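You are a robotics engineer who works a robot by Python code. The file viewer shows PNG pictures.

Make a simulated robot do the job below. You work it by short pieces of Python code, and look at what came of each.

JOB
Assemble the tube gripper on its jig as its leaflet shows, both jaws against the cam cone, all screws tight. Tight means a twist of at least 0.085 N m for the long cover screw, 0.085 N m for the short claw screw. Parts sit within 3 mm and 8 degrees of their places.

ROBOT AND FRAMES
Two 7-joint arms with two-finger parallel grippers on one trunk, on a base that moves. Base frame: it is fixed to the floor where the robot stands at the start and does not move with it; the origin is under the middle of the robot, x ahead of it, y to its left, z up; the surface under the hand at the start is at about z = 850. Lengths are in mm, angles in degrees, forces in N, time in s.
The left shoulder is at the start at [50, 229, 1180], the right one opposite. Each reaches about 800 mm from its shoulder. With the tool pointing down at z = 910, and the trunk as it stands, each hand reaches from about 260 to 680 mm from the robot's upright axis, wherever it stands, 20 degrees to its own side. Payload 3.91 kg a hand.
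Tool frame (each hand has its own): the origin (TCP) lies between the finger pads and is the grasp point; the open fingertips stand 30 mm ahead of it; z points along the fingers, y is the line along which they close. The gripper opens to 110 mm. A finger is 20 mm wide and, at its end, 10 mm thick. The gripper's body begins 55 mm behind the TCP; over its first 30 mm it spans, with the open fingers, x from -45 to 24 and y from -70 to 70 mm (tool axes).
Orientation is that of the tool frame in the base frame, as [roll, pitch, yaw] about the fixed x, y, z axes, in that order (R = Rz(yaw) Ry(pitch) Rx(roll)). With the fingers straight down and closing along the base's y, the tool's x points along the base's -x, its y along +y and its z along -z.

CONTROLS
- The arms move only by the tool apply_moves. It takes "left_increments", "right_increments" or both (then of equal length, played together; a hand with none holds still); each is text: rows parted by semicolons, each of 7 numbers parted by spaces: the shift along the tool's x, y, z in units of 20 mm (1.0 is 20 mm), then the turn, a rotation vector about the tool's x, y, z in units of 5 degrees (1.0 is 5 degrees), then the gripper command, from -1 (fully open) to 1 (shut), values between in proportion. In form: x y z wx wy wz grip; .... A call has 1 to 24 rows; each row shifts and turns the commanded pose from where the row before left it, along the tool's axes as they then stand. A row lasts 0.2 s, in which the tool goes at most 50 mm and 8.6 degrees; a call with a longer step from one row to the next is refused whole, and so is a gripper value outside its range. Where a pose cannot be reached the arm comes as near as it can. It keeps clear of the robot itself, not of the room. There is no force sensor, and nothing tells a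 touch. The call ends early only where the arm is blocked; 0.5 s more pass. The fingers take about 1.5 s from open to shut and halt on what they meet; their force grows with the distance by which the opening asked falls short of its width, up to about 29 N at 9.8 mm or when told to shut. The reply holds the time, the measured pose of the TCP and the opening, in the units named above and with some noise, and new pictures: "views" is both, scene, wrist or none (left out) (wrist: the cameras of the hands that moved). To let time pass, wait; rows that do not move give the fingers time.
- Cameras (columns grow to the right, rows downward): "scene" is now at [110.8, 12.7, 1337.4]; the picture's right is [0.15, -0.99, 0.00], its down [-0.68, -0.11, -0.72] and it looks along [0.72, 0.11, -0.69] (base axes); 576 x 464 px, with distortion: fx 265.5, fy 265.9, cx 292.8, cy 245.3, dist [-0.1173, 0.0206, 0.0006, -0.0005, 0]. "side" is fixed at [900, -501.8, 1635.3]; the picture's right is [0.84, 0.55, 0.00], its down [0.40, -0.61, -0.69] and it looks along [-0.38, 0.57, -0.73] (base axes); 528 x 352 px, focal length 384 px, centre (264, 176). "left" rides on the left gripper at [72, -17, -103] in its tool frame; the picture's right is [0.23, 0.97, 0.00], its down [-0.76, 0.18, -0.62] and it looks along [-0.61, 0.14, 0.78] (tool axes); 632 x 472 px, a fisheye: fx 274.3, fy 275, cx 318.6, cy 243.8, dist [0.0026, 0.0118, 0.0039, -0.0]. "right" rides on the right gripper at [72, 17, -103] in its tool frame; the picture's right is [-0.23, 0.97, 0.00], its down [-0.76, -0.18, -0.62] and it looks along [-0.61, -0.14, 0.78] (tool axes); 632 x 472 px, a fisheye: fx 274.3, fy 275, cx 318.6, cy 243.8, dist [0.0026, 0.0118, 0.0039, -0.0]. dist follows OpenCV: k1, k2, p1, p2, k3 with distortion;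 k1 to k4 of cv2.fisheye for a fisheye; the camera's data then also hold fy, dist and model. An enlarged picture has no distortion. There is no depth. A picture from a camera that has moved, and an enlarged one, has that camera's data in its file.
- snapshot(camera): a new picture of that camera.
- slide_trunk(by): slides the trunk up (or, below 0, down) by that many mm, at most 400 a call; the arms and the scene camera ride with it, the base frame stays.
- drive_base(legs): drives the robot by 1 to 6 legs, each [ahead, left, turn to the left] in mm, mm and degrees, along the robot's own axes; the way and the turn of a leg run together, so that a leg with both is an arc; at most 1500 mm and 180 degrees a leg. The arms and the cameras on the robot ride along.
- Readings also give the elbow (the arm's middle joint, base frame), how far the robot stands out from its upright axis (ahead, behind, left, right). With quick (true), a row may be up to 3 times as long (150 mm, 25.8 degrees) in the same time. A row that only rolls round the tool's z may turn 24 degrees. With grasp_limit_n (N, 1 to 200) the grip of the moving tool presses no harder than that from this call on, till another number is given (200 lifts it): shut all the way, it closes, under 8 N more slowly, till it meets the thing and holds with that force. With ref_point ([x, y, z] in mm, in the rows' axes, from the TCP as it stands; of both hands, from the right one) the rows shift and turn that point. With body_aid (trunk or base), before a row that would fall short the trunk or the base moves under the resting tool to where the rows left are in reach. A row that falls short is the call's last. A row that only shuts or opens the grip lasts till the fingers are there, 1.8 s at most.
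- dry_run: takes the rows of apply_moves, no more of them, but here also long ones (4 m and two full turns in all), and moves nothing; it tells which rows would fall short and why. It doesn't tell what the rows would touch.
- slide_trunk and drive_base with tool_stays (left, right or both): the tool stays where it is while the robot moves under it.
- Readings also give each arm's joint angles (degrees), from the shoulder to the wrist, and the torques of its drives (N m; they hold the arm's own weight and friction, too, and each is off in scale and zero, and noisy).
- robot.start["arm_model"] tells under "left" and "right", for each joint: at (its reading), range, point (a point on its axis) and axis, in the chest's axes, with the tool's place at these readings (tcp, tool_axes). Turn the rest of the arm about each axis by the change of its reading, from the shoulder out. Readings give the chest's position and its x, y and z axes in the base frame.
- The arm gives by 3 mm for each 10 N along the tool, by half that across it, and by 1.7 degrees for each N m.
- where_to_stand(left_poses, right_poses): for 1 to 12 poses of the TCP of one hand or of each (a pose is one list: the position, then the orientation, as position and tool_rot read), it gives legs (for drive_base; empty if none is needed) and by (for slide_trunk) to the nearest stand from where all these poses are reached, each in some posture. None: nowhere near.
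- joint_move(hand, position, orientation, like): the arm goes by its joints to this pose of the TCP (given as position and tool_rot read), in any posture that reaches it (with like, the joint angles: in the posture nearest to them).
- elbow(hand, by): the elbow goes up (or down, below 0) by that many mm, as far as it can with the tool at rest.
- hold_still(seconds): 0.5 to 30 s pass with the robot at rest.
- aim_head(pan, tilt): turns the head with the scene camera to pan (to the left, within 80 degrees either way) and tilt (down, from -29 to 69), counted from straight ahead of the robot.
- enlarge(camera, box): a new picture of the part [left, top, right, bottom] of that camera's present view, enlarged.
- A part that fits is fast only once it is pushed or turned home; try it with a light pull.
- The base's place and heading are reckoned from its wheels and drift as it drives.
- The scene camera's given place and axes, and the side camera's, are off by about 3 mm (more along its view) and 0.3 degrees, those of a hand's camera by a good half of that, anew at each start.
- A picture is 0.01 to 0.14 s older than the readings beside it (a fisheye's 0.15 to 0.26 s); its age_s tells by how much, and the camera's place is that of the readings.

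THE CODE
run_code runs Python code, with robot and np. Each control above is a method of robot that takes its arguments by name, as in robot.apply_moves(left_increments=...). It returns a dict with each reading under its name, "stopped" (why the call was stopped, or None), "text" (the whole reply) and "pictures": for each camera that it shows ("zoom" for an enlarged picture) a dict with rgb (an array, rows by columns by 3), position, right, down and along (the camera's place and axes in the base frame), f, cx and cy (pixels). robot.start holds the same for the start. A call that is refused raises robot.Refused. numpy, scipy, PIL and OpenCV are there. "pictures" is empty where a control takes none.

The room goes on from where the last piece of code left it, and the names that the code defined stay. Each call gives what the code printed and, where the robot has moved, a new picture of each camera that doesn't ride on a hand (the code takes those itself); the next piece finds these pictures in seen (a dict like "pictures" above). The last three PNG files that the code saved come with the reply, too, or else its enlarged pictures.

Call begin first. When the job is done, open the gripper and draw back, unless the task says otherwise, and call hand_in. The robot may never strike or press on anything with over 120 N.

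Request:
begin()

```text
The code runs in /workdir/runs/start0.
time_s: 0.0
left_position: [488.6, 343.2, 999.5]
left_tool_rot: [-180.0, 0.0, -180.0]
left_finger_gap: 110.3
left_joint angles: [65.6, -22.6, 53.5, 91.7, -65.9, -115.2, -56.3]
left_joint torques: [13.45, -0.32, -5.07, 2.4, 0.0, 0.13, 0.0]
left_elbow: [319.4, 122.6, 1073.0]
right_position: [407.3, -88.4, 1183.4]
right_tool_rot: [180.0, 0.0, -180.0]
right_finger_gap: 109.6
right_joint angles: [101.2, 26.0, -68.0, 98.2, -74.8, 114.7, -102.4]
right_joint torques: [11.82, -0.12, 6.05, -1.21, -0.09, 0.03, 0.03]
right_elbow: [331.4, -347.0, 1240.1]
trunk travel left (down, up): [-400.0, 103.0]
robot x, y, heading: [-0.3, 0.4, -0.1]
stands out: [536.0, 295.0, 414.0, 415.0]
chest position: [-1.1, -1.2, 1179.6]
chest axes: [[1.0, 0.0, 0.0], [0.0, 1.0, 0.0], [0.0, 0.0, 1.0]]
head pan, tilt: [8.8, 43.5]
at 0 s; pictures: scene, side
```

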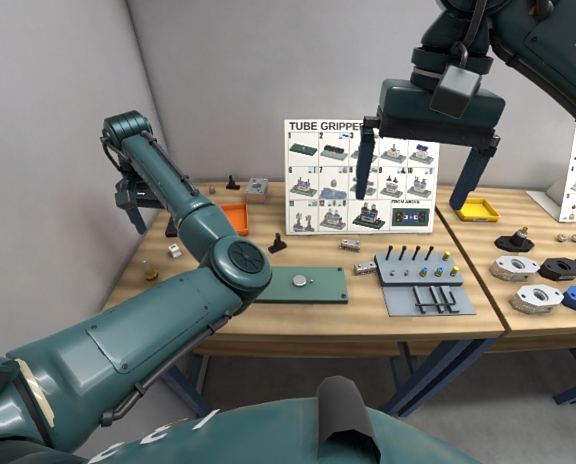

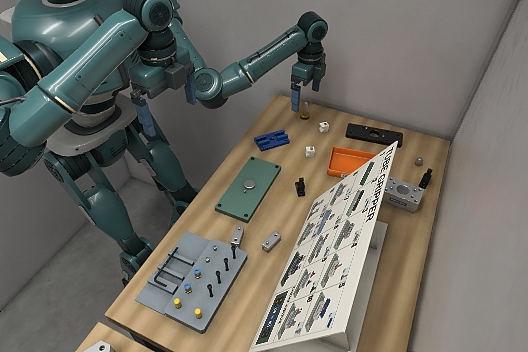

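```python
import cv2, json
from PIL import Image
print(robot.start.keys())
print(robot.start['arm_model'])
def save(p,name):
    Image.fromarray(p['rgb']).save(name)
r=robot.enlarge(camera='scene',box=[280,115,440,240])
print(r['text']); 
for k,v in r['pictures'].items(): print(k,{a:(b if a!='rgb' else b.shape) for a,b in v.items()})
save(r['pictures']['zoom'],'a.png')
```

```text
dict_keys(['stopped', 'text', 'time_s', 'left_position', 'left_tool_rot', 'left_finger_gap', 'left_joint angles', 'left_joint torques', 'left_elbow', 'right_position', 'right_tool_rot', 'right_finger_gap', 'right_joint angles', 'right_joint torques', 'right_elbow', 'trunk travel left (down, up)', 'robot x, y, heading', 'stands out', 'chest position', 'chest axes', 'head pan, tilt', 'pictures', 'arm_model'])
{'left': {'at': [65.56, -22.56, 53.48, 91.68, -65.88, -115.17, -56.32], 'range': [[-66.0, 170.0], [-23.0, 147.0], [-147.0, 147.0], [2.0, 144.0], [-164.0, 164.0], [-115.0, 115.0], [-172.0, 172.0]], 'point': [[50.0, 164.6, 0.0], [50.0, 229.0, 0.0], [128.2, 193.3, -35.5], [321.2, 124.9, -110.2], [386.5, 190.0, -76.7], [488.9, 343.6, 10.0], [488.9, 343.6, -45.0]], 'axis': [[0.0, -1.0, 0.0], [0.4138, 0.0, 0.9104], [-0.8407, 0.3836, 0.3821], [0.1247, -0.5496, 0.8261], [-0.502, -0.7531, -0.4252], [0.8321, -0.5547, 0.0], [0.0, 0.0, 1.0]], 'slides': [False, False, False, False, False, False, False], 'tcp': [488.9, 343.6, -180.0], 'tool_axes': [[-1.0, 0.0001, 0.0], [0.0001, 1.0, 0.0], [0.0, 0.0, -1.0]]}, 'right': {'at': [101.22, 26.03, -67.96, 98.25, -74.84, 114.69, -102.43], 'range': [[-66.0, 170.0], [-23.0, 147.0], [-147.0, 147.0], [2.0, 144.0], [-164.0, 164.0], [-115.0, 115.0], [-172.0, 172.0]], 'point': [[50.0, -164.6, 0.0], [50.0, -229.0, 0.0], [132.0, -269.8, 16.3], [329.7, -348.4, 63.2], [367.0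, -269.5, 108.0], [407.0, -88.5, 193.2], [407.0, -88.5, 138.2]], 'axis': [[0.0, -1.0, 0.0], [0.1946, 0.0, -0.9809], [0.8814, -0.4389, 0.1749], [-0.3419, -0.3372, 0.8772], [0.1962, 0.8872, 0.4175], [-0.9764, 0.2158, 0.0004], [-0.0004, 0.0, -1.0]], 'slides': [False, False, False, False, False, False, False], 'tcp': [406.9, -88.5, 3.2], 'tool_axes': [[-1.0, 0.0006, 0.0004], [0.0006, 1.0, 0.0], [-0.0004, 0.0, -1.0]]}}
3.37 times; it has an f, cx and cy of its own
zoom {'position': array([ 110.8,   12.7, 1337.4]), 'right': array([ 0.1535, -0.9882,  0.    ]), 'down': array([-0.6808, -0.1057, -0.7248]), 'along': array([ 0.7163,  0.1112, -0.6889]), 'f': 894.3, 'cx': 44.2, 'cy': 474.3, 'age_s': 0.043, 'rgb': (461, 576, 3)}
at 0 s; pictures: a.png
```

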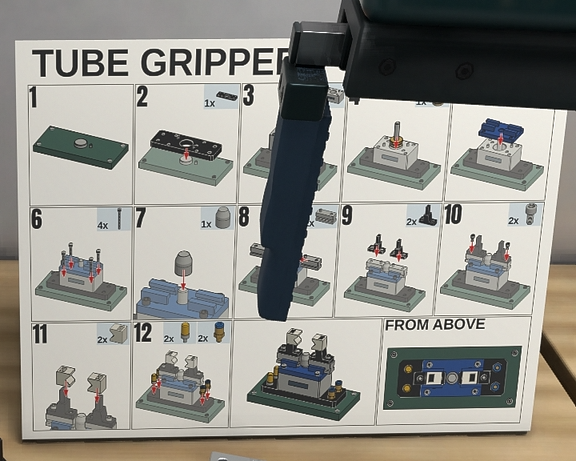

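```python
from scipy.spatial.transform import Rotation as Rot
import time
S=dict(robot.start)
def upd(r):
    for k,v in r.items():
        if k not in('pictures','text'): S[k]=v
    if r.get('stopped'): print('STOPPED:',r['stopped'])
    return r
def Rm(e): return Rot.from_euler('xyz',e,degrees=True).as_matrix()
def eul(R): return Rot.from_matrix(R).as_euler('xyz',degrees=True)
def pos(h): return np.array(S[h+'_position'],float)
def rot(h): return Rm(S[h+'_tool_rot'])
G={'left':-1.0,'right':-1.0}
def g_of(mm): return float(np.clip(1-2*mm/110.,-1,1))
def down(yaw=0,tilt=0):
    # fingers down; yaw 0: closing along base y; 
    return Rot.from_euler('z',yaw,degrees=True).as_matrix()@Rm([180,0,180])@Rot.from_euler('y',tilt,degrees=True).as_matrix()
def rows_to(p0,R0,p1,R1,g,step=30,astep=7,n=None):
    d=np.array(p1)-p0; rv=Rot.from_matrix(R0.T@R1).as_rotvec()
    if n is None: n=max(1,int(np.ceil(np.linalg.norm(d)/step)),int(np.ceil(np.degrees(np.linalg.norm(rv))/astep)))
    out=[];R=R0.copy()
    for i in range(n):
        out.append(list(R.T@d/n/20)+list(np.degrees(rv)/n/5)+[g])
        R=R@Rot.from_rotvec(rv/n).as_matrix()
    return out
def txt(rows): return '; '.join(' '.join('%.5f'%x for x in r) for r in rows)
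def play(h,rows,views='none',**kw):
    r=None
    for i in range(0,len(rows),24):
        r=upd(robot.apply_moves(**{h+'_increments':txt(rows[i:i+24])},views=views,**kw))
        if r['stopped']: break
    return r
def st(h):
    print(h,np.round(pos(h),1),np.round(S[h+'_tool_rot'],1),'gap',S[h+'_finger_gap'],'q',S[h+'_joint angles'],'t',S['time_s'])
def mv(h,p,R=None,step=30,astep=7,pr=True,**kw):
    if R is None: R=rot(h)
    r=play(h,rows_to(pos(h),rot(h),p,R,G[h],step,astep),**kw)
    if pr: st(h)
    return r
r=mv('right',[400,-300,1150],down(0))
print(r['text'])
r=robot.enlarge(camera='scene',box=[280,115,440,240]);save(r['pictures']['zoom'],'a.png')
```

```text
right [ 399.6 -299.  1149.4] [ 1.799e+02 -1.000e-01 -1.800e+02] gap 109.6 q [111.2, 63.2, -85.9, 108.1, -73.0, 108.6, -132.0] t 2.2
time_s: 2.2
left_position: [488.6, 343.4, 999.5]
left_tool_rot: [-180.0, 0.0, -180.0]
left_finger_gap: 110.3
left_joint angles: [65.5, -22.6, 53.5, 91.7, -65.9, -115.1, -56.3]
left_joint torques: [13.44, -0.14, -5.62, 2.59, 0.1, 0.14, -0.06]
left_elbow: [319.4, 122.6, 1073.0]
right_position: [399.6, -299.0, 1149.4]
right_tool_rot: [179.9, -0.1, -180.0]
right_finger_gap: 109.6
right_joint angles: [111.2, 63.2, -85.9, 108.1, -73.0, 108.6, -132.0]
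right_joint torques: [9.23, -3.02, 5.83, -1.28, -0.15, 0.15, 0.08]
right_elbow: [197.0, -495.5, 1240.4]
right joints allow a turn about the tool's z of: [310.0, -40.0]
trunk travel left (down, up): [-400.0, 103.0]
robot x, y, heading: [-0.3, 0.4, -0.1]
stands out: [536.0, 295.0, 414.0, 560.0]
chest position: [-1.0, -1.0, 1179.9]
chest axes: [[1.0, 0.0, 0.0], [0.0, 1.0, -0.0002], [0.0, 0.0002, 1.0]]
head pan, tilt: [8.8, 43.5]
at 2 s; pictures: scene, side, a.png
```

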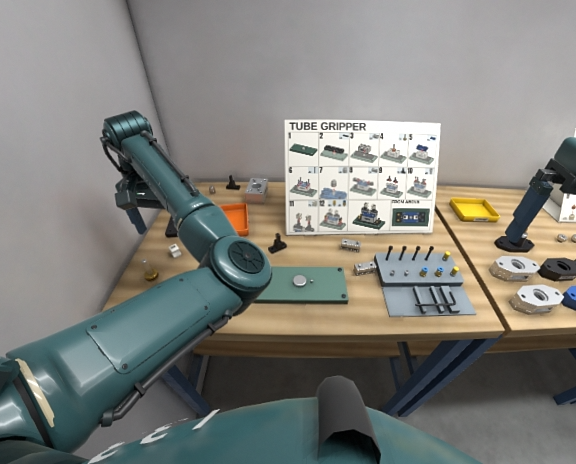

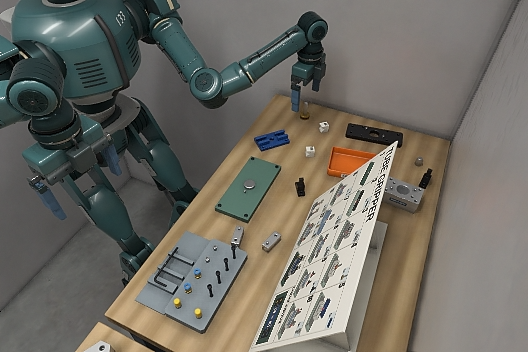

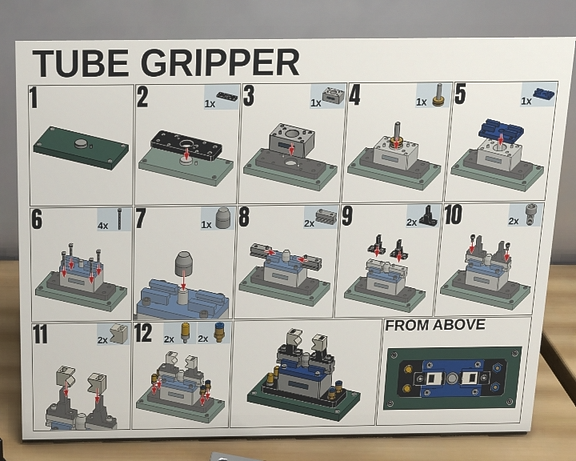

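```python
def zoom(cam,box): 
    return robot.enlarge(camera=cam,box=[int(x) for x in box])['pictures']['zoom']
def grid(ims,nc):
    h=max(i.shape[0] for i in ims);w=max(i.shape[1] for i in ims)
    nr=(len(ims)+nc-1)//nc
    o=np.zeros((h*nr,w*nc,3),np.uint8)
    for k,i in enumerate(ims): o[(k//nc)*h:(k//nc)*h+i.shape[0],(k%nc)*w:(k%nc)*w+i.shape[1]]=i
    return o
def sv(a,name,s=1):
    if isinstance(a,dict): a=a['rgb']
    if s!=1: a=cv2.resize(a,None,fx=s,fy=s,interpolation=cv2.INTER_CUBIC)
    Image.fromarray(a).save(name)
for j,(y0,y1) in enumerate([(128,168),(163,203),(196,236)]):
    ims=[zoom('scene',[x,y0,x+56,y1+4])['rgb'] for x in (284,334,384)]
    print(ims[0].shape)
    sv(grid(ims,3),'l%d.png'%j)
```

```text
(461, 576, 3)
(461, 576, 3)
(461, 576, 3)
at 2 s; pictures: l0.png, l1.png, l2.png
```

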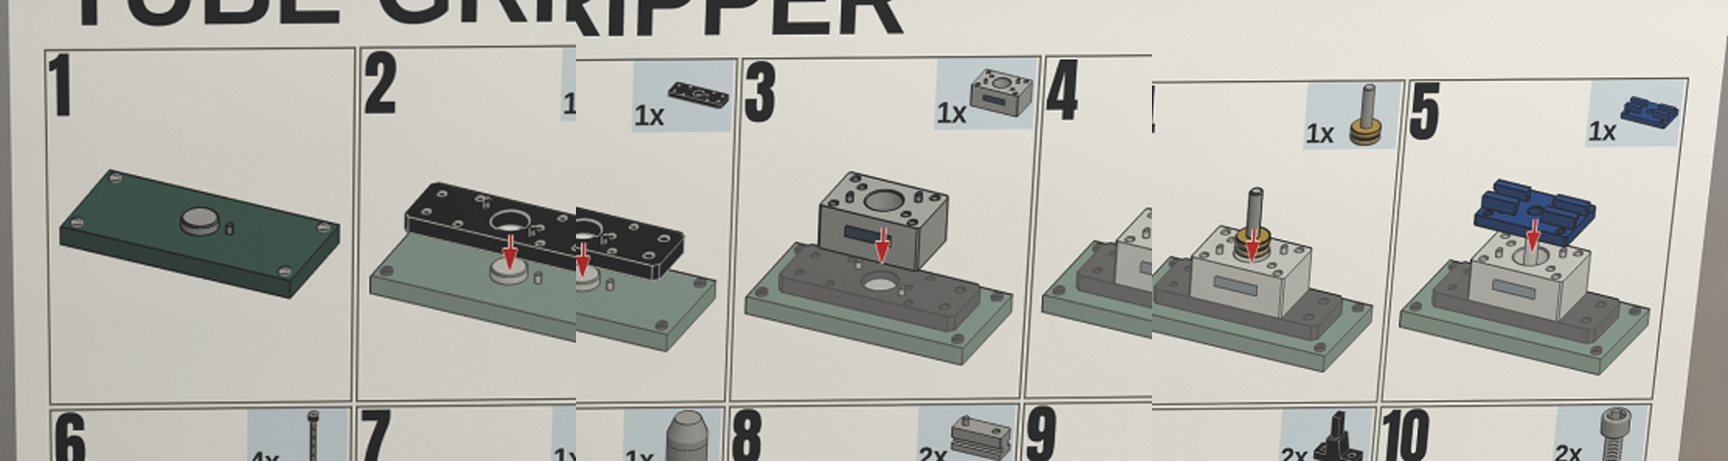

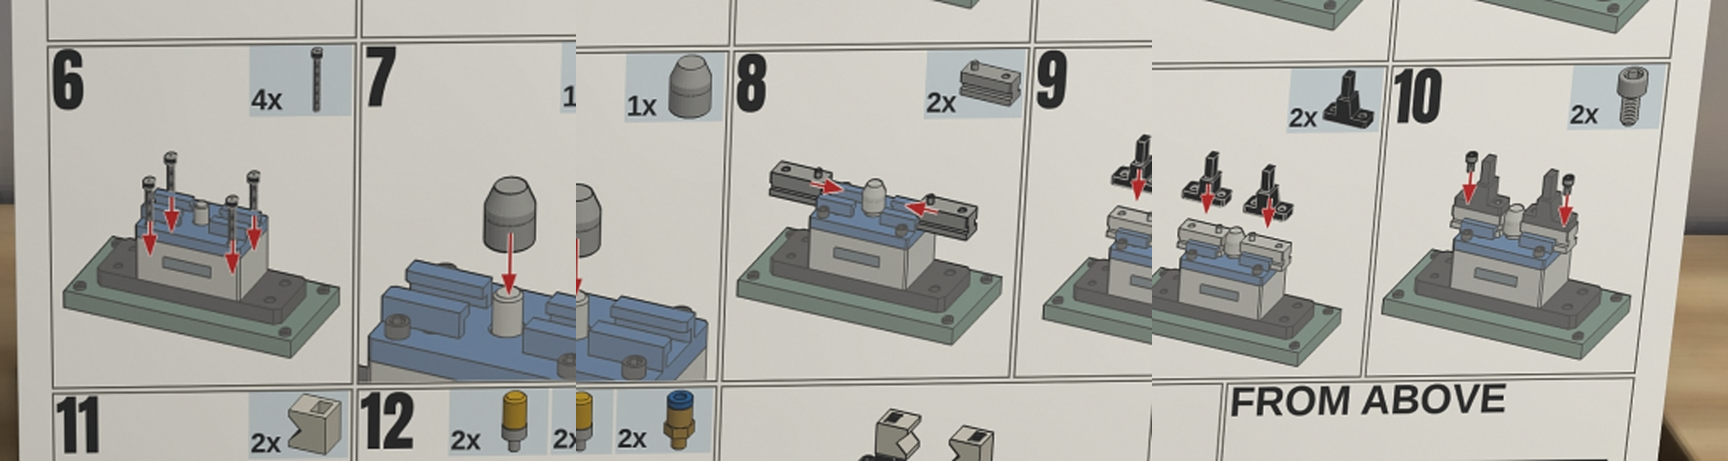

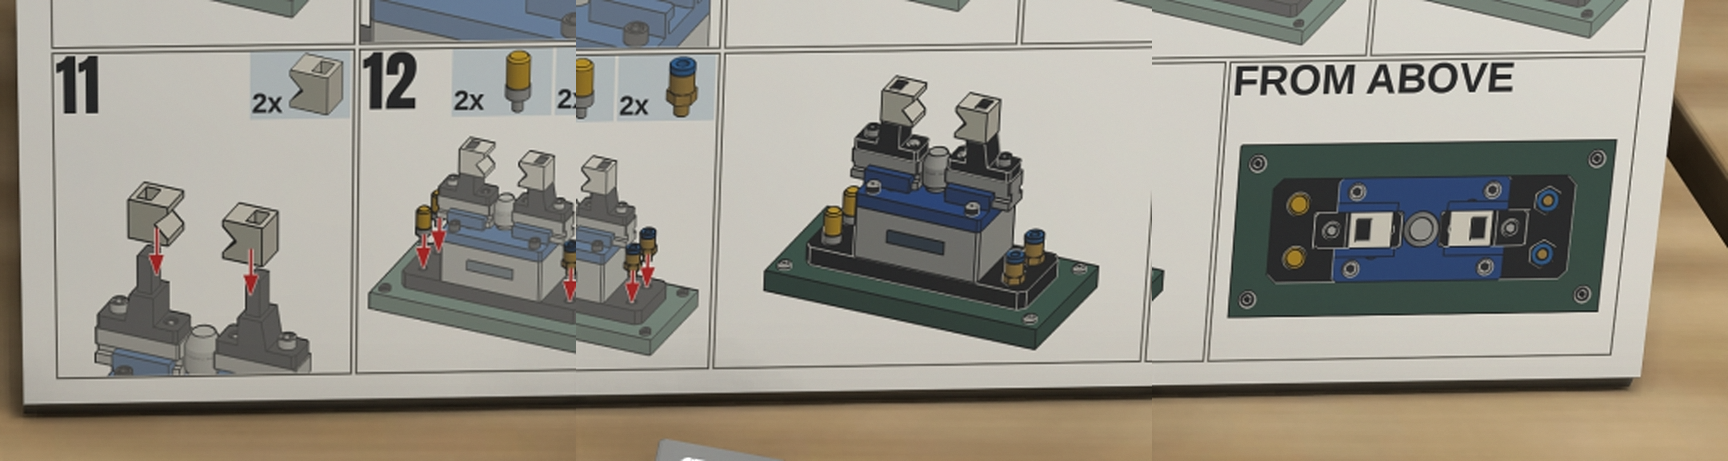

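```python
sv(grid([zoom('scene',b)['rgb'] for b in ([255,240,355,320],[335,225,435,305],[385,240,485,320],[200,160,300,240])],2),'a.png')
sv(grid([zoom('side',b)['rgb'] for b in ([240,95,340,165],[330,110,440,215],[200,140,320,225],[125,220,290,340])],2),'b.png')
print(robot.start['text'][:100])
```

```text
time_s: 0.0
left_position: [488.6, 343.2, 999.5]
left_tool_rot: [-180.0, 0.0, -180.0]
left_finger_ga
at 2 s; pictures: a.png, b.png
```

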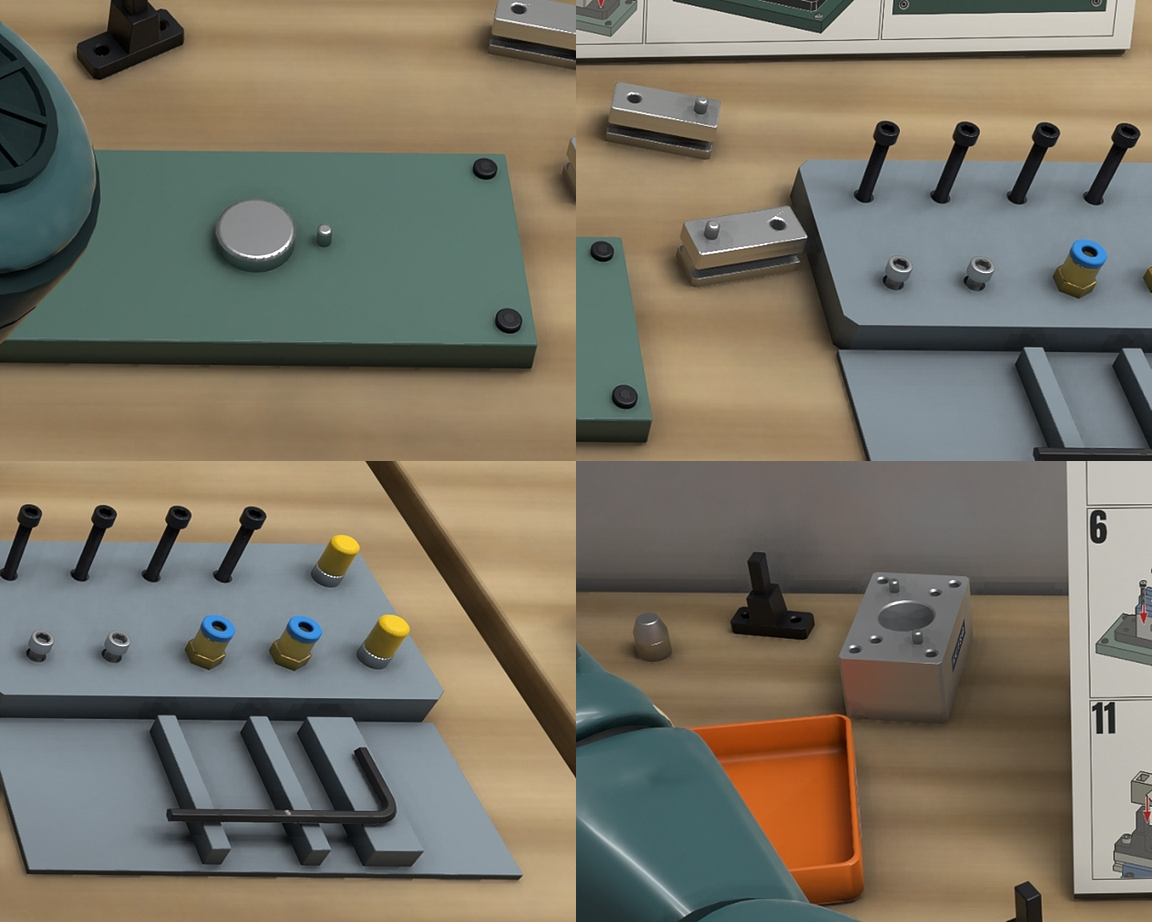

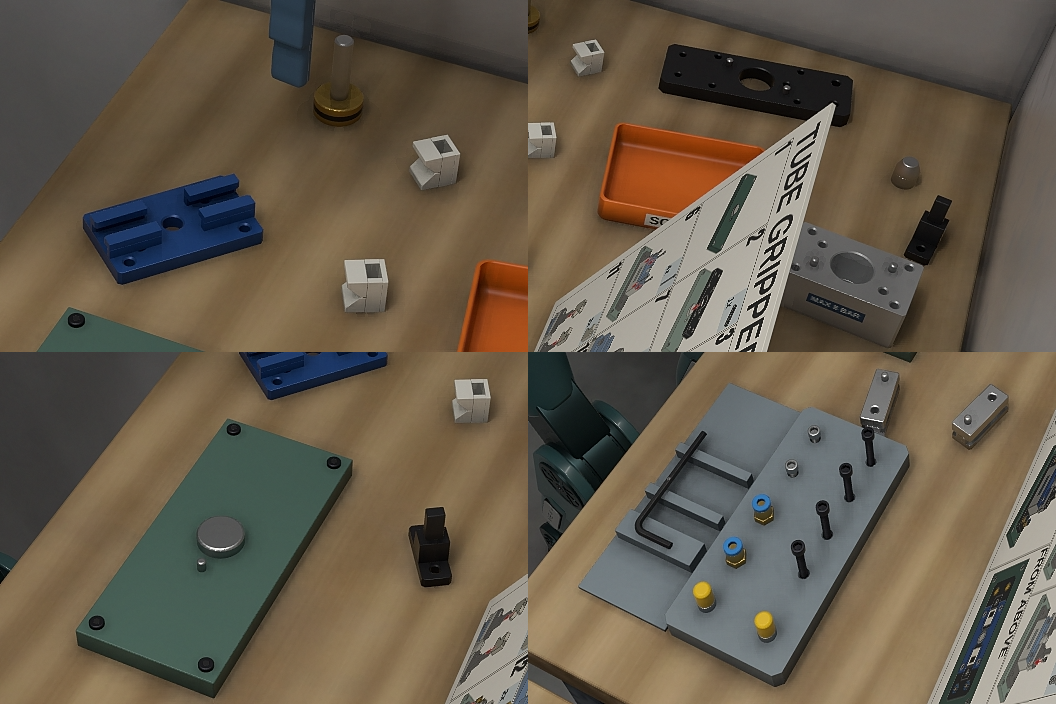

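```python
def snap(cam): 
    r=robot.snapshot(camera=cam); return r['pictures'][cam]
def camR(p): return np.array([p['right'],p['down'],p['along']],float).T
def Kof(p): return np.array([[p['f'],0,p['cx']],[0,p.get('fy',p['f']),p['cy']],[0,0,1.]])
def ray(p,uv):
    uv=np.array(uv,float).reshape(1,1,2)
    if 'dist' in p and p['dist'] is not None:
        if 'fish' in str(p.get('model')): x=cv2.fisheye.undistortPoints(uv,Kof(p),np.array(p['dist'],float))[0,0]
        else: x=cv2.undistortPoints(uv,Kof(p),np.array(p['dist'],float))[0,0]
    else: x=np.array([(uv[0,0,0]-p['cx'])/p['f'],(uv[0,0,1]-p['cy'])/p.get('fy',p['f'])])
    d=camR(p)@np.array([x[0],x[1],1.]); return np.array(p['position'],float),d/np.linalg.norm(d)
def proj(p,X):
    X=np.array(X,float).reshape(-1,3); c=(X-np.array(p['position'],float))@np.linalg.inv(camR(p)).T
    if 'dist' in p and p['dist'] is not None:
        if 'fish' in str(p.get('model')): u=cv2.fisheye.projectPoints(c.reshape(-1,1,3),np.zeros(3),np.zeros(3),Kof(p),np.array(p['dist'],float))[0].reshape(-1,2)
        else: u=cv2.projectPoints(c,np.zeros(3),np.zeros(3),Kof(p),np.array(p['dist'],float))[0].reshape(-1,2)
    else: u=np.c_[c[:,0]/c[:,2]*p['f']+p['cx'],c[:,1]/c[:,2]*p.get('fy',p['f'])+p['cy']]
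    return u if len(u)>1 else u[0]
def onz(p,uv,z):
    o,d=ray(p,uv); return o+d*(z-o[2])/d[2]
def tri(obs):
    A=np.zeros((3,3));b=np.zeros(3);rs=[ray(p,uv) for p,uv in obs]
    for o,d in rs:
        M=np.eye(3)-np.outer(d,d);A+=M;b+=M@o
    X=np.linalg.solve(A,b)
    return X,[round(float(np.linalg.norm(np.cross(X-o,d))),2) for o,d in rs]
np.set_printoptions(precision=2,suppress=True,linewidth=160)
L=snap('left');Rr=snap('right');sc=snap('scene');sd=snap('side')
for p in (L,Rr,sc,sd): print({a:(b if a!='rgb' else b.shape) for a,b in p.items()})
sv(grid([L['rgb'],Rr['rgb']],2),'a.png')
print('boss',tri([(sc,(299.5,280)),(sd,(249,184))]))
for n,uv,z in [('piston',(305,115),855),('cover',(271,140),860),('pad1',(323,127),860),('pad2',(310,152),860),('plate',(374,133),860),('cone',(418,161),858),('claw1',(426,181),858),('body',(403,190),890),('claw2',(300,190),858),('jaw1',(237,235),865),('jaw2',(272,241),865),('key',(165,265),865)]:
    print(n,onz(sd,uv,z))
```

```text
{'position': array([ 415.1,  326.8, 1103.9]), 'right': array([-0.23,  0.97, -0.  ]), 'down': array([0.76, 0.18, 0.62]), 'along': array([ 0.61,  0.14, -0.78]), 'f': 274.3, 'cx': 318.6, 'cy': 243.8, 'fy': 275.0, 'dist': array([ 0.  ,  0.01,  0.  , -0.  ]), 'model': 'fisheye', 'age_s': 0.234, 'rgb': (472, 632, 3)}
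{'position': array([ 327.1, -282.8, 1252.4]), 'right': array([0.23, 0.97, 0.  ]), 'down': array([ 0.76, -0.18,  0.62]), 'along': array([ 0.61, -0.14, -0.78]), 'f': 274.3, 'cx': 318.6, 'cy': 243.8, 'fy': 275.0, 'dist': array([ 0.  ,  0.01,  0.  , -0.  ]), 'model': 'fisheye', 'age_s': 0.193, 'rgb': (472, 632, 3)}
{'position': array([ 110.9,   12.9, 1337.7]), 'right': array([ 0.15, -0.99,  0.  ]), 'down': array([-0.68, -0.11, -0.72]), 'along': array([ 0.72,  0.11, -0.69]), 'f': 265.5, 'cx': 292.8, 'cy': 245.3, 'fy': 265.9, 'dist': array([-0.12,  0.02,  0.  , -0.  ,  0.  ]), 'model': 'radial', 'age_s': 0.041, 'rgb': (464, 576, 3)}
{'position': array([ 900. , -501.8, 1635.3]), 'right': array([0.84, 0.55, 0.  ]), 'down': array([ 0.4 , -0.61, -0.69]), 'along': array([-0.38,  0.57, -0.73]), 'f': 384.1, 'cx': 264.0, 'cy': 176.0, 'age_s': 0.083, 'rgb': (352, 528, 3)}
boss (array([484.99,  55.57, 872.85]), [0.29, 0.29])
piston [453.43 422.   855.  ]
cover [430.11 250.54 860.  ]
pad1 [533.98 393.46 860.  ]
pad2 [555.39 268.77 860.  ]
plate [680.07 454.6  860.  ]
cone [834.12 409.17 858.  ]
claw1 [877.73 343.46 858.  ]
body [838.73 244.46 890.  ]
claw2 [604.19 123.78 858.  ]
jaw1 [551.67 -91.36 865.  ]
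jaw2 [631.44 -59.41 865.  ]
key [ 463.69 -247.21  865.  ]
at 2 s; pictures: a.png
```

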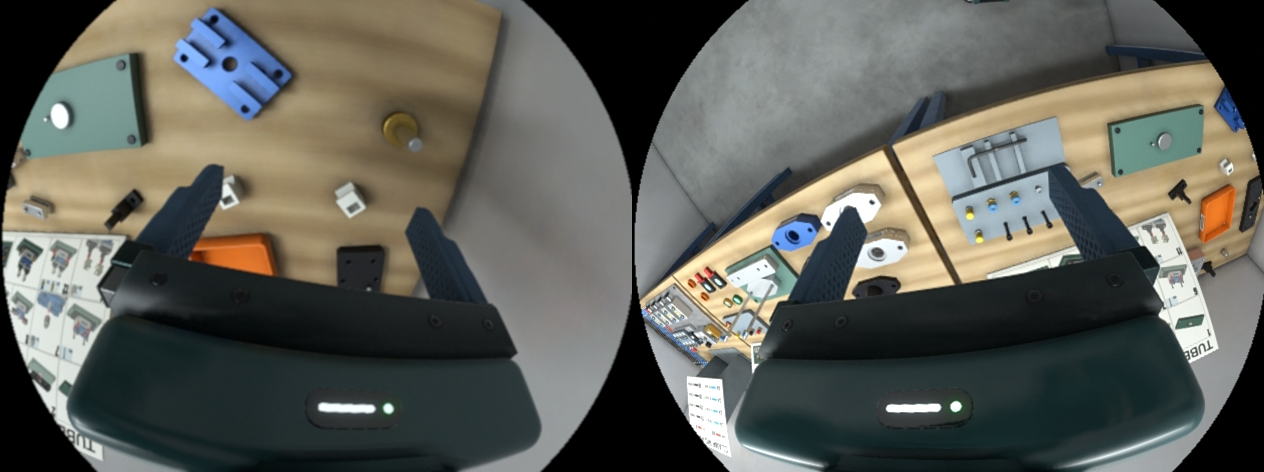

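```python
for n,a,b in [('TL',(285,121),(397,141)),('BR',(434,233),(249,351)),('BL',(285,234),(313,205))]:
    print(n,tri([(sc,a),(sd,b)]))
def dry(h,p,R):
    rows=rows_to(pos(h),rot(h),p,R,G[h],n=4)
    r=robot.dry_run(**{h+'_increments':txt(rows)}); print(r['text'])
print(down(0,30))
dry('right',[520,-120,1100],down(0,-30))
```

```text
TL (array([ 800.99,  141.55, 1112.88]), [2.02, 2.02])
BR (array([ 726.1 , -298.19,  857.29]), [4.42, 4.42])
BL (array([656.03, 114.02, 847.45]), [7.33, 7.33])
[[-0.87  0.   -0.5 ]
 [ 0.    1.    0.  ]
 [ 0.5   0.   -0.87]]
every row is in reach
at 2 s; pictures: scene, side
```

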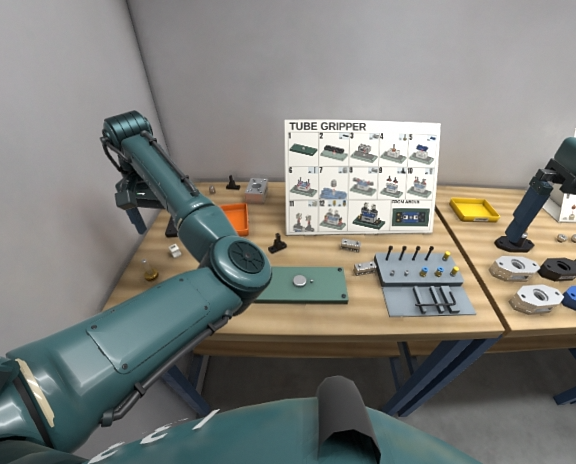

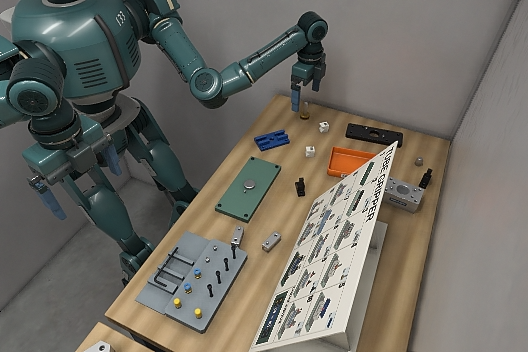

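```python
dry('right',[600,-90,1090],down(0,-70))
mv('right',[600,-90,1090],down(0,-70))
p=snap('right');sv(p,'a.png')
```

```text
every row is in reach
right [ 599.2  -90.9 1089.1] [-179.6   70.2 -179.4] gap 109.6 q [93.3, 31.3, -98.6, 106.7, -160.8, 73.4, -88.1] t 4.9
at 5 s; pictures: scene, side, a.png
```

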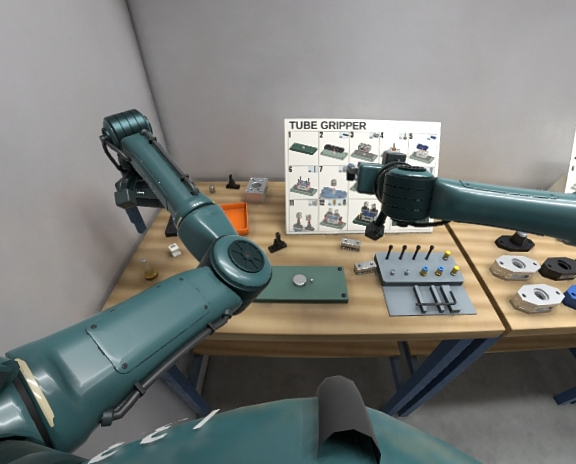

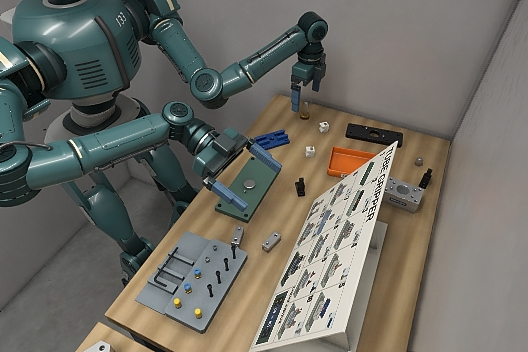

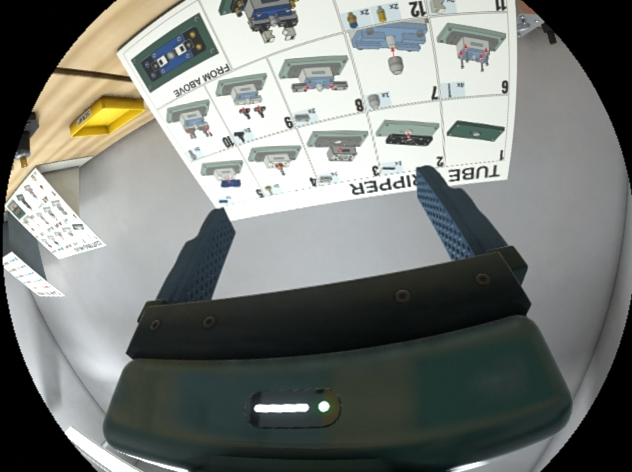

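```python
CAMS={'left':dict(t=[72,-17,-103]),'right':dict(t=[72,17,-103])}
def zoom_at(cam,pts,p=None,pad=2,minw=0):
    if p is None: p=snap(cam)
    u=proj(p,pts).reshape(-1,2); H,W=p['rgb'].shape[:2]
    a=u.min(0)-pad;b=u.max(0)+pad;c=(a+b)/2;w=max(b[0]-a[0],(b[1]-a[1])*W/H,minw);h=w*H/W
    x0=np.clip(c[0]-w/2,0,max(0,W-w));y0=np.clip(c[1]-h/2,0,max(0,H-h))
    return zoom(cam,[x0,y0,min(W,x0+w),min(H,y0+h)])
def rect(p,C,ex,ey,w,h,res):
    # picture of the plane through C; ex to the right, ey downward
    nx=int(round(w/res));ny=int(round(h/res))
    xs=(np.arange(nx)-(nx-1)/2)*res;ys=(np.arange(ny)-(ny-1)/2)*res
    X=np.array(C,float)+xs[None,:,None]*np.array(ex,float)+ys[:,None,None]*np.array(ey,float)
    u=proj(p,X.reshape(-1,3)).reshape(ny,nx,2).astype(np.float32)
    return cv2.remap(p['rgb'],u[...,0],u[...,1],cv2.INTER_CUBIC)
def corners(C,ex,ey,w,h):
    C=np.array(C,float);ex=np.array(ex,float);ey=np.array(ey,float)
    return [C+a*w/2*ex+b*h/2*ey for a in(-1,0,1) for b in(-1,0,1)]
def view(cam,X,w,h=None,px=600,up=(0,0,1),p=None,ret=False):
    if h is None:h=w
    if p is None:p=snap(cam)
    d=np.array(X,float)-p['position'];d/=np.linalg.norm(d)
    ex=np.cross(d,up);ex/=np.linalg.norm(ex);ey=np.cross(d,ex)
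    z=zoom_at(cam,corners(X,ex,ey,w,h),p)
    im=rect(z,X,ex,ey,w,h,w/px)
    D=np.linalg.norm(np.array(X,float)-z['position'])
    v=dict(rgb=im,position=np.array(z['position']),right=ex,down=ey,along=d,f=D/(w/px),cx=(im.shape[1]-1)/2,cy=(im.shape[0]-1)/2)
    return v
z=zoom('right',[360,100,460,175]);print({a:(b if a!='rgb' else b.shape) for a,b in z.items()},p['along'])
ims=[]
for uv in [(410,135),(338,150),(393,60),(315,85),(245,100),(170,60)]:
    o,d=ray(p,uv); ims.append(view('right',o+d*280,95,px=520,p=p)['rgb'])
sv(grid(ims,3),'a.png')
```

```text
{'position': array([ 477.4,  -74.1, 1054.9]), 'right': array([0.07, 0.97, 0.21]), 'down': array([-0.33, -0.18,  0.93]), 'along': array([ 0.94, -0.14,  0.31]), 'f': 1334.1, 'cx': -207.3, 'cy': 913.0, 'age_s': 0.183, 'rgb': (632, 632, 3)} [ 0.94 -0.14  0.31]
at 5 s; pictures: a.png
```

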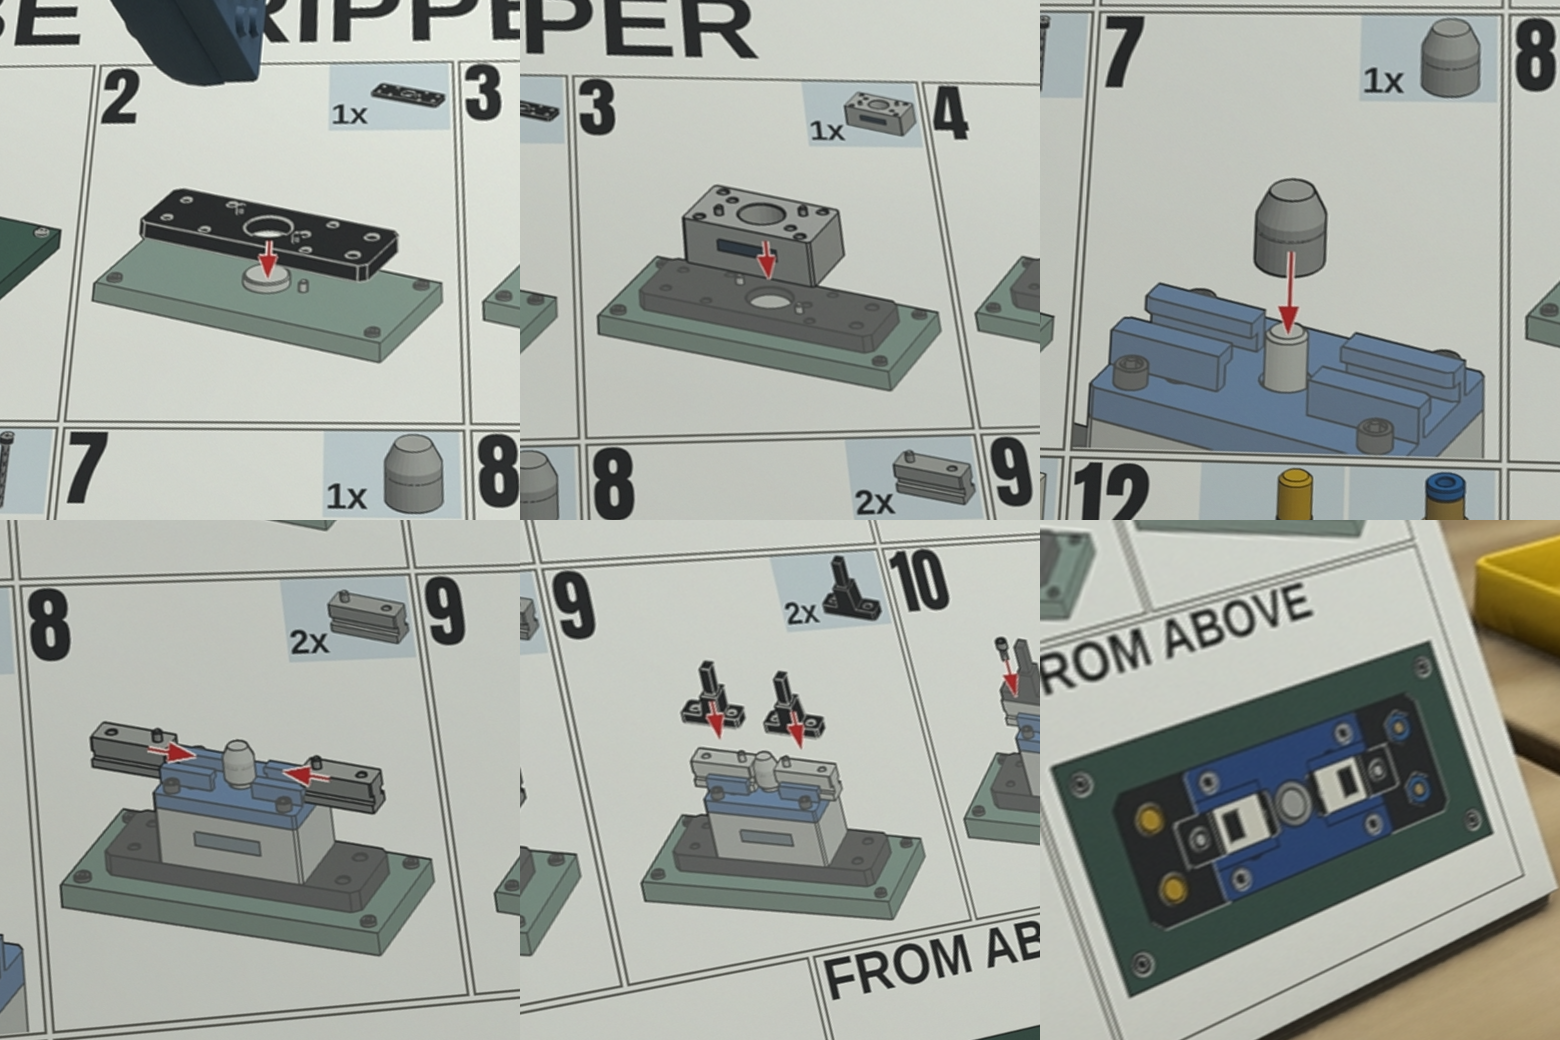

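```python
ims=[]
for uv,w in [((409,136),62),((338,150),62),((247,100),55),((192,122),55)]:
    o,d=ray(p,uv); ims.append(view('right',o+d*280,w,w*.8,px=520,p=p)['rgb'])
mv('right',[600,-90,1050],down(0,-45))
p=snap('right')
sv(grid(ims,2),'a.png');sv(p,'b.png')
```

```text
right [ 599.5  -88.8 1051. ] [180.   45.1 180. ] gap 109.6 q [94.8, 28.4, -95.0, 96.1, -129.5, 71.8, -104.2] t 6.2
at 6 s; pictures: scene, side, a.png, b.png
```

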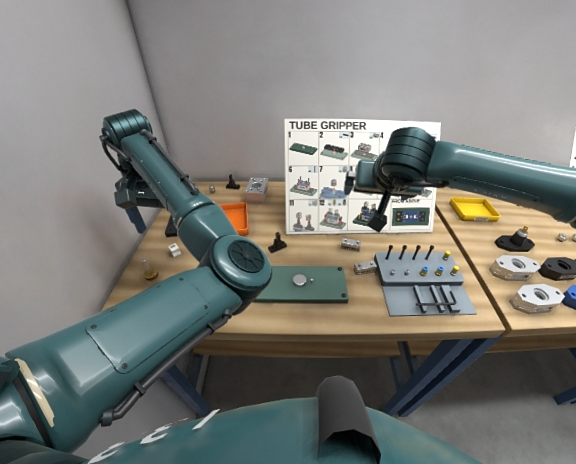

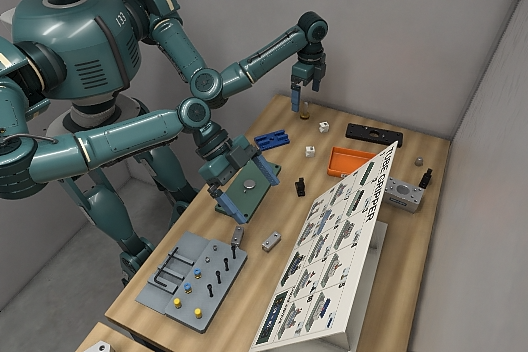

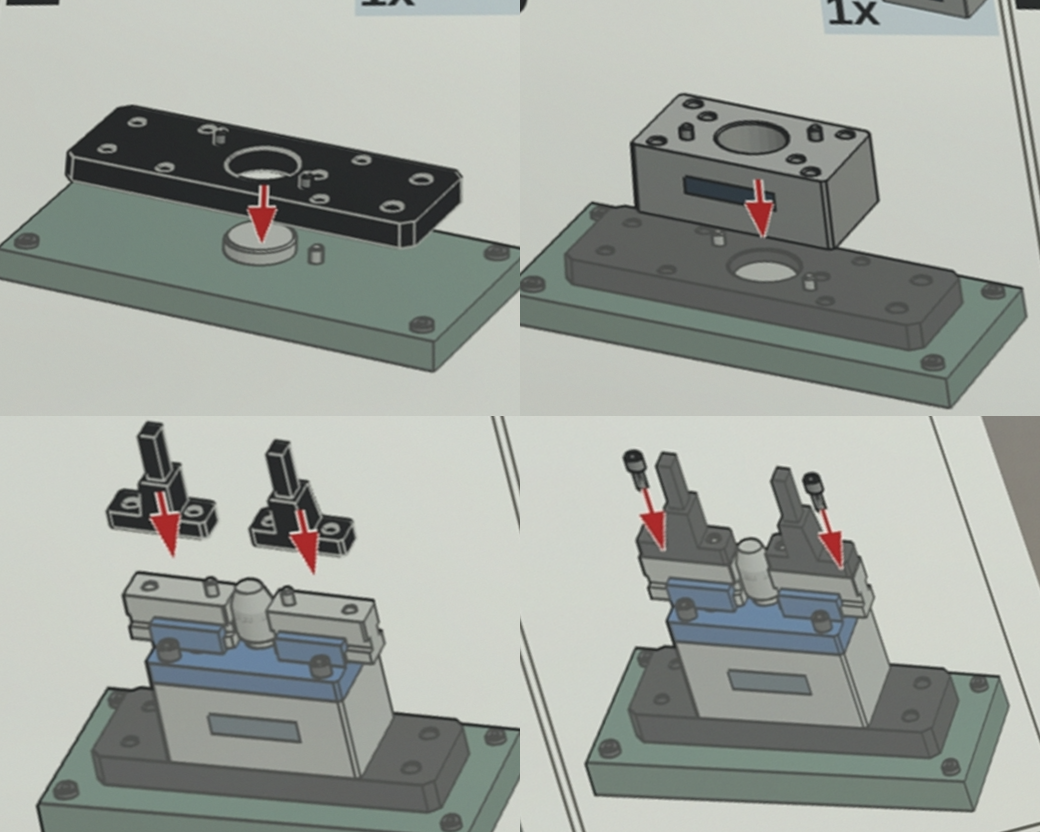

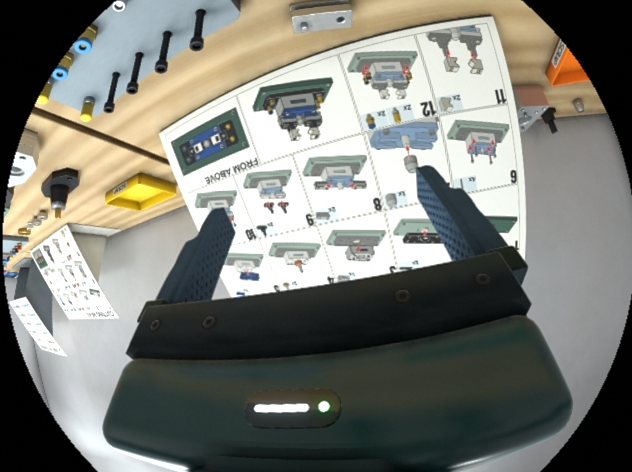

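```python
ims=[]
for uv,w in [((455,48),75),((383,75),72),((295,108),85),((208,143),95)]:
    o,d=ray(p,uv); ims.append(view('right',o+d*270,w,w*.8,px=640,p=p)['rgb'])
sv(grid(ims,2),'a.png')
```

```text
at 6 s; pictures: a.png
```

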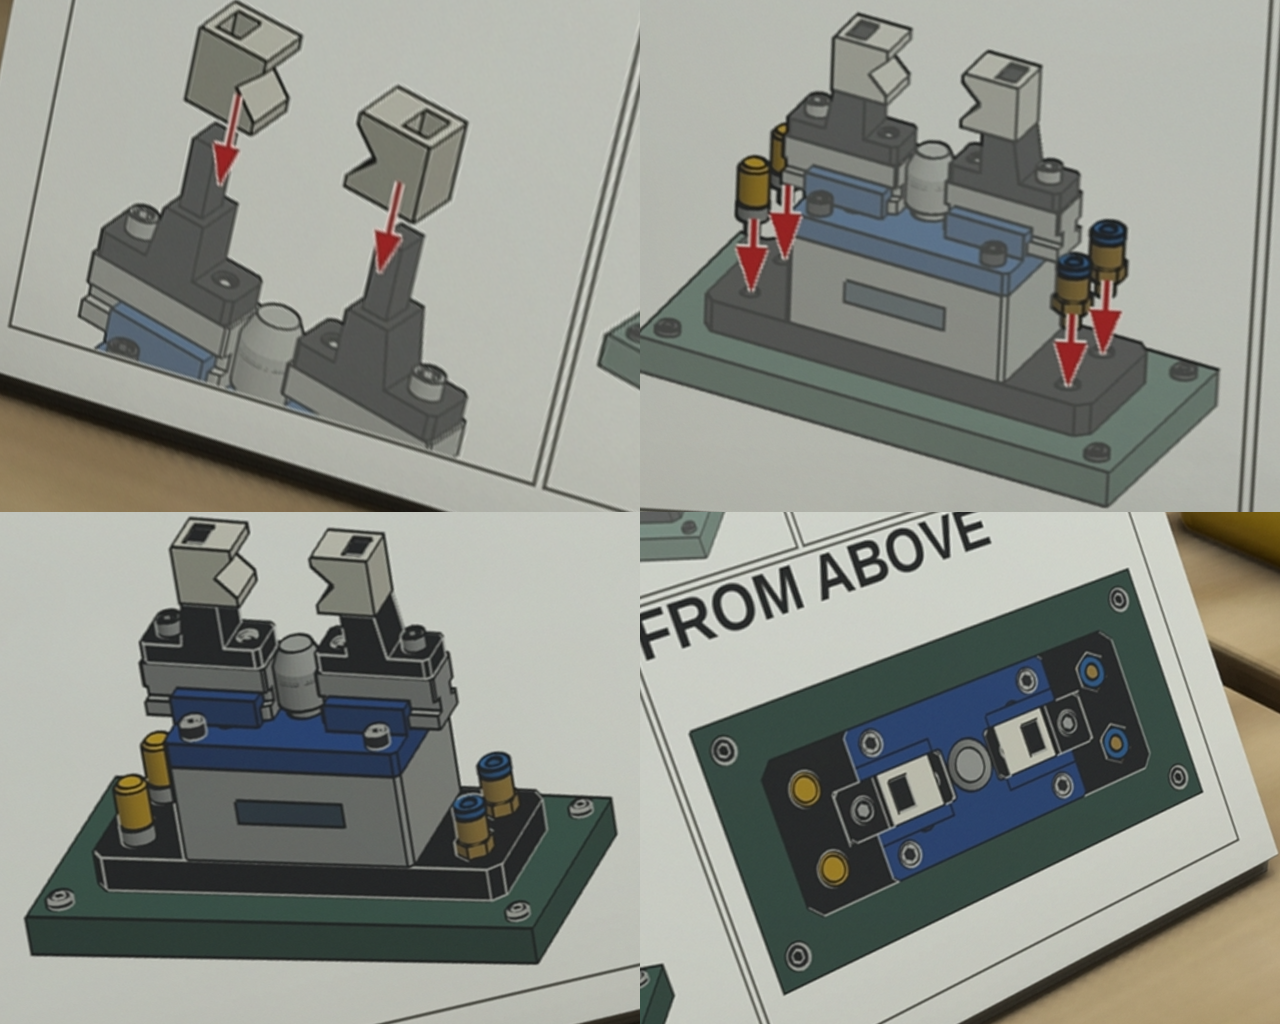

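```python
def ortho(cam,C,w,h=None,px=700,p=None,tick=10,draw=True,zoomit=True,gain=1.0):
    # top view: base +x up, base +y left
    if h is None:h=w
    ex=np.array([0,-1.,0]);ey=np.array([-1.,0,0]);res=w/px
    if p is None:p=snap(cam)
    z=zoom_at(cam,corners(C,ex,ey,w,h),p) if zoomit else p
    im=rect(z,C,ex,ey,w,h,res)
    if gain!=1: im=(255*(im/255.)**(1/gain)).astype(np.uint8)
    o=dict(rgb=im,raw=im.copy(),C=np.array(C,float),res=res,z=z)
    if draw:
        H,W=im.shape[:2]
        for y in np.arange(np.ceil((C[1]-w/2)/tick)*tick,C[1]+w/2,tick):
            u=int(round((C[1]-y)/res+(W-1)/2));cv2.line(im,(u,0),(u,8),(255,0,0),1);cv2.putText(im,'%g'%y,(u-12,20),0,.35,(255,0,0),1)
        for x in np.arange(np.ceil((C[0]-h/2)/tick)*tick,C[0]+h/2,tick):
            v=int(round((C[0]-x)/res+(H-1)/2));cv2.line(im,(0,v),(8,v),(255,0,0),1);cv2.putText(im,'%g'%x,(10,v+4),0,.35,(255,0,0),1)
    return o
def o2w(o,uv):
    H,W=o['rgb'].shape[:2]
    return o['C']+np.array([-(uv[1]-(H-1)/2)*o['res'],-(uv[0]-(W-1)/2)*o['res'],0])
def w2o(o,X):
    H,W=o['rgb'].shape[:2]
    return np.array([(o['C'][1]-X[1])/o['res']+(W-1)/2,(o['C'][0]-X[0])/o['res']+(H-1)/2])
mv('right',[560,-190,1020],down(0))
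o1=ortho('right',[520,-190,870],260,220,px=1100,tick=20);sv(o1,'a.png')
for i in range(6):
    r=robot.snapshot(camera='right');print(r.get('right_position'),r.get('right_tool_rot'),r['pictures']['right']['position'],r['pictures']['right']['along']*100)
print(r['text'])
```

```text
right [ 560.  -191.4 1020.6] [179.6  -0.3 179.9] gap 109.6 q [93.9, 31.9, -90.9, 73.3, -86.7, 91.9, -138.4] t 8.1
None None [ 488.5 -174.4 1125.9] [ 60.37 -13.71 -78.53]
None None [ 488.5 -174.4 1125.9] [ 60.37 -13.71 -78.53]
None None [ 488.5 -174.4 1125.9] [ 60.37 -13.71 -78.53]
None None [ 488.5 -174.4 1125.9] [ 60.37 -13.71 -78.53]
None None [ 488.5 -174.4 1125.9] [ 60.37 -13.71 -78.53]
None None [ 488.5 -174.4 1125.9] [ 60.37 -13.71 -78.53]
taken
at 8 s; pictures: scene, side, a.png
```

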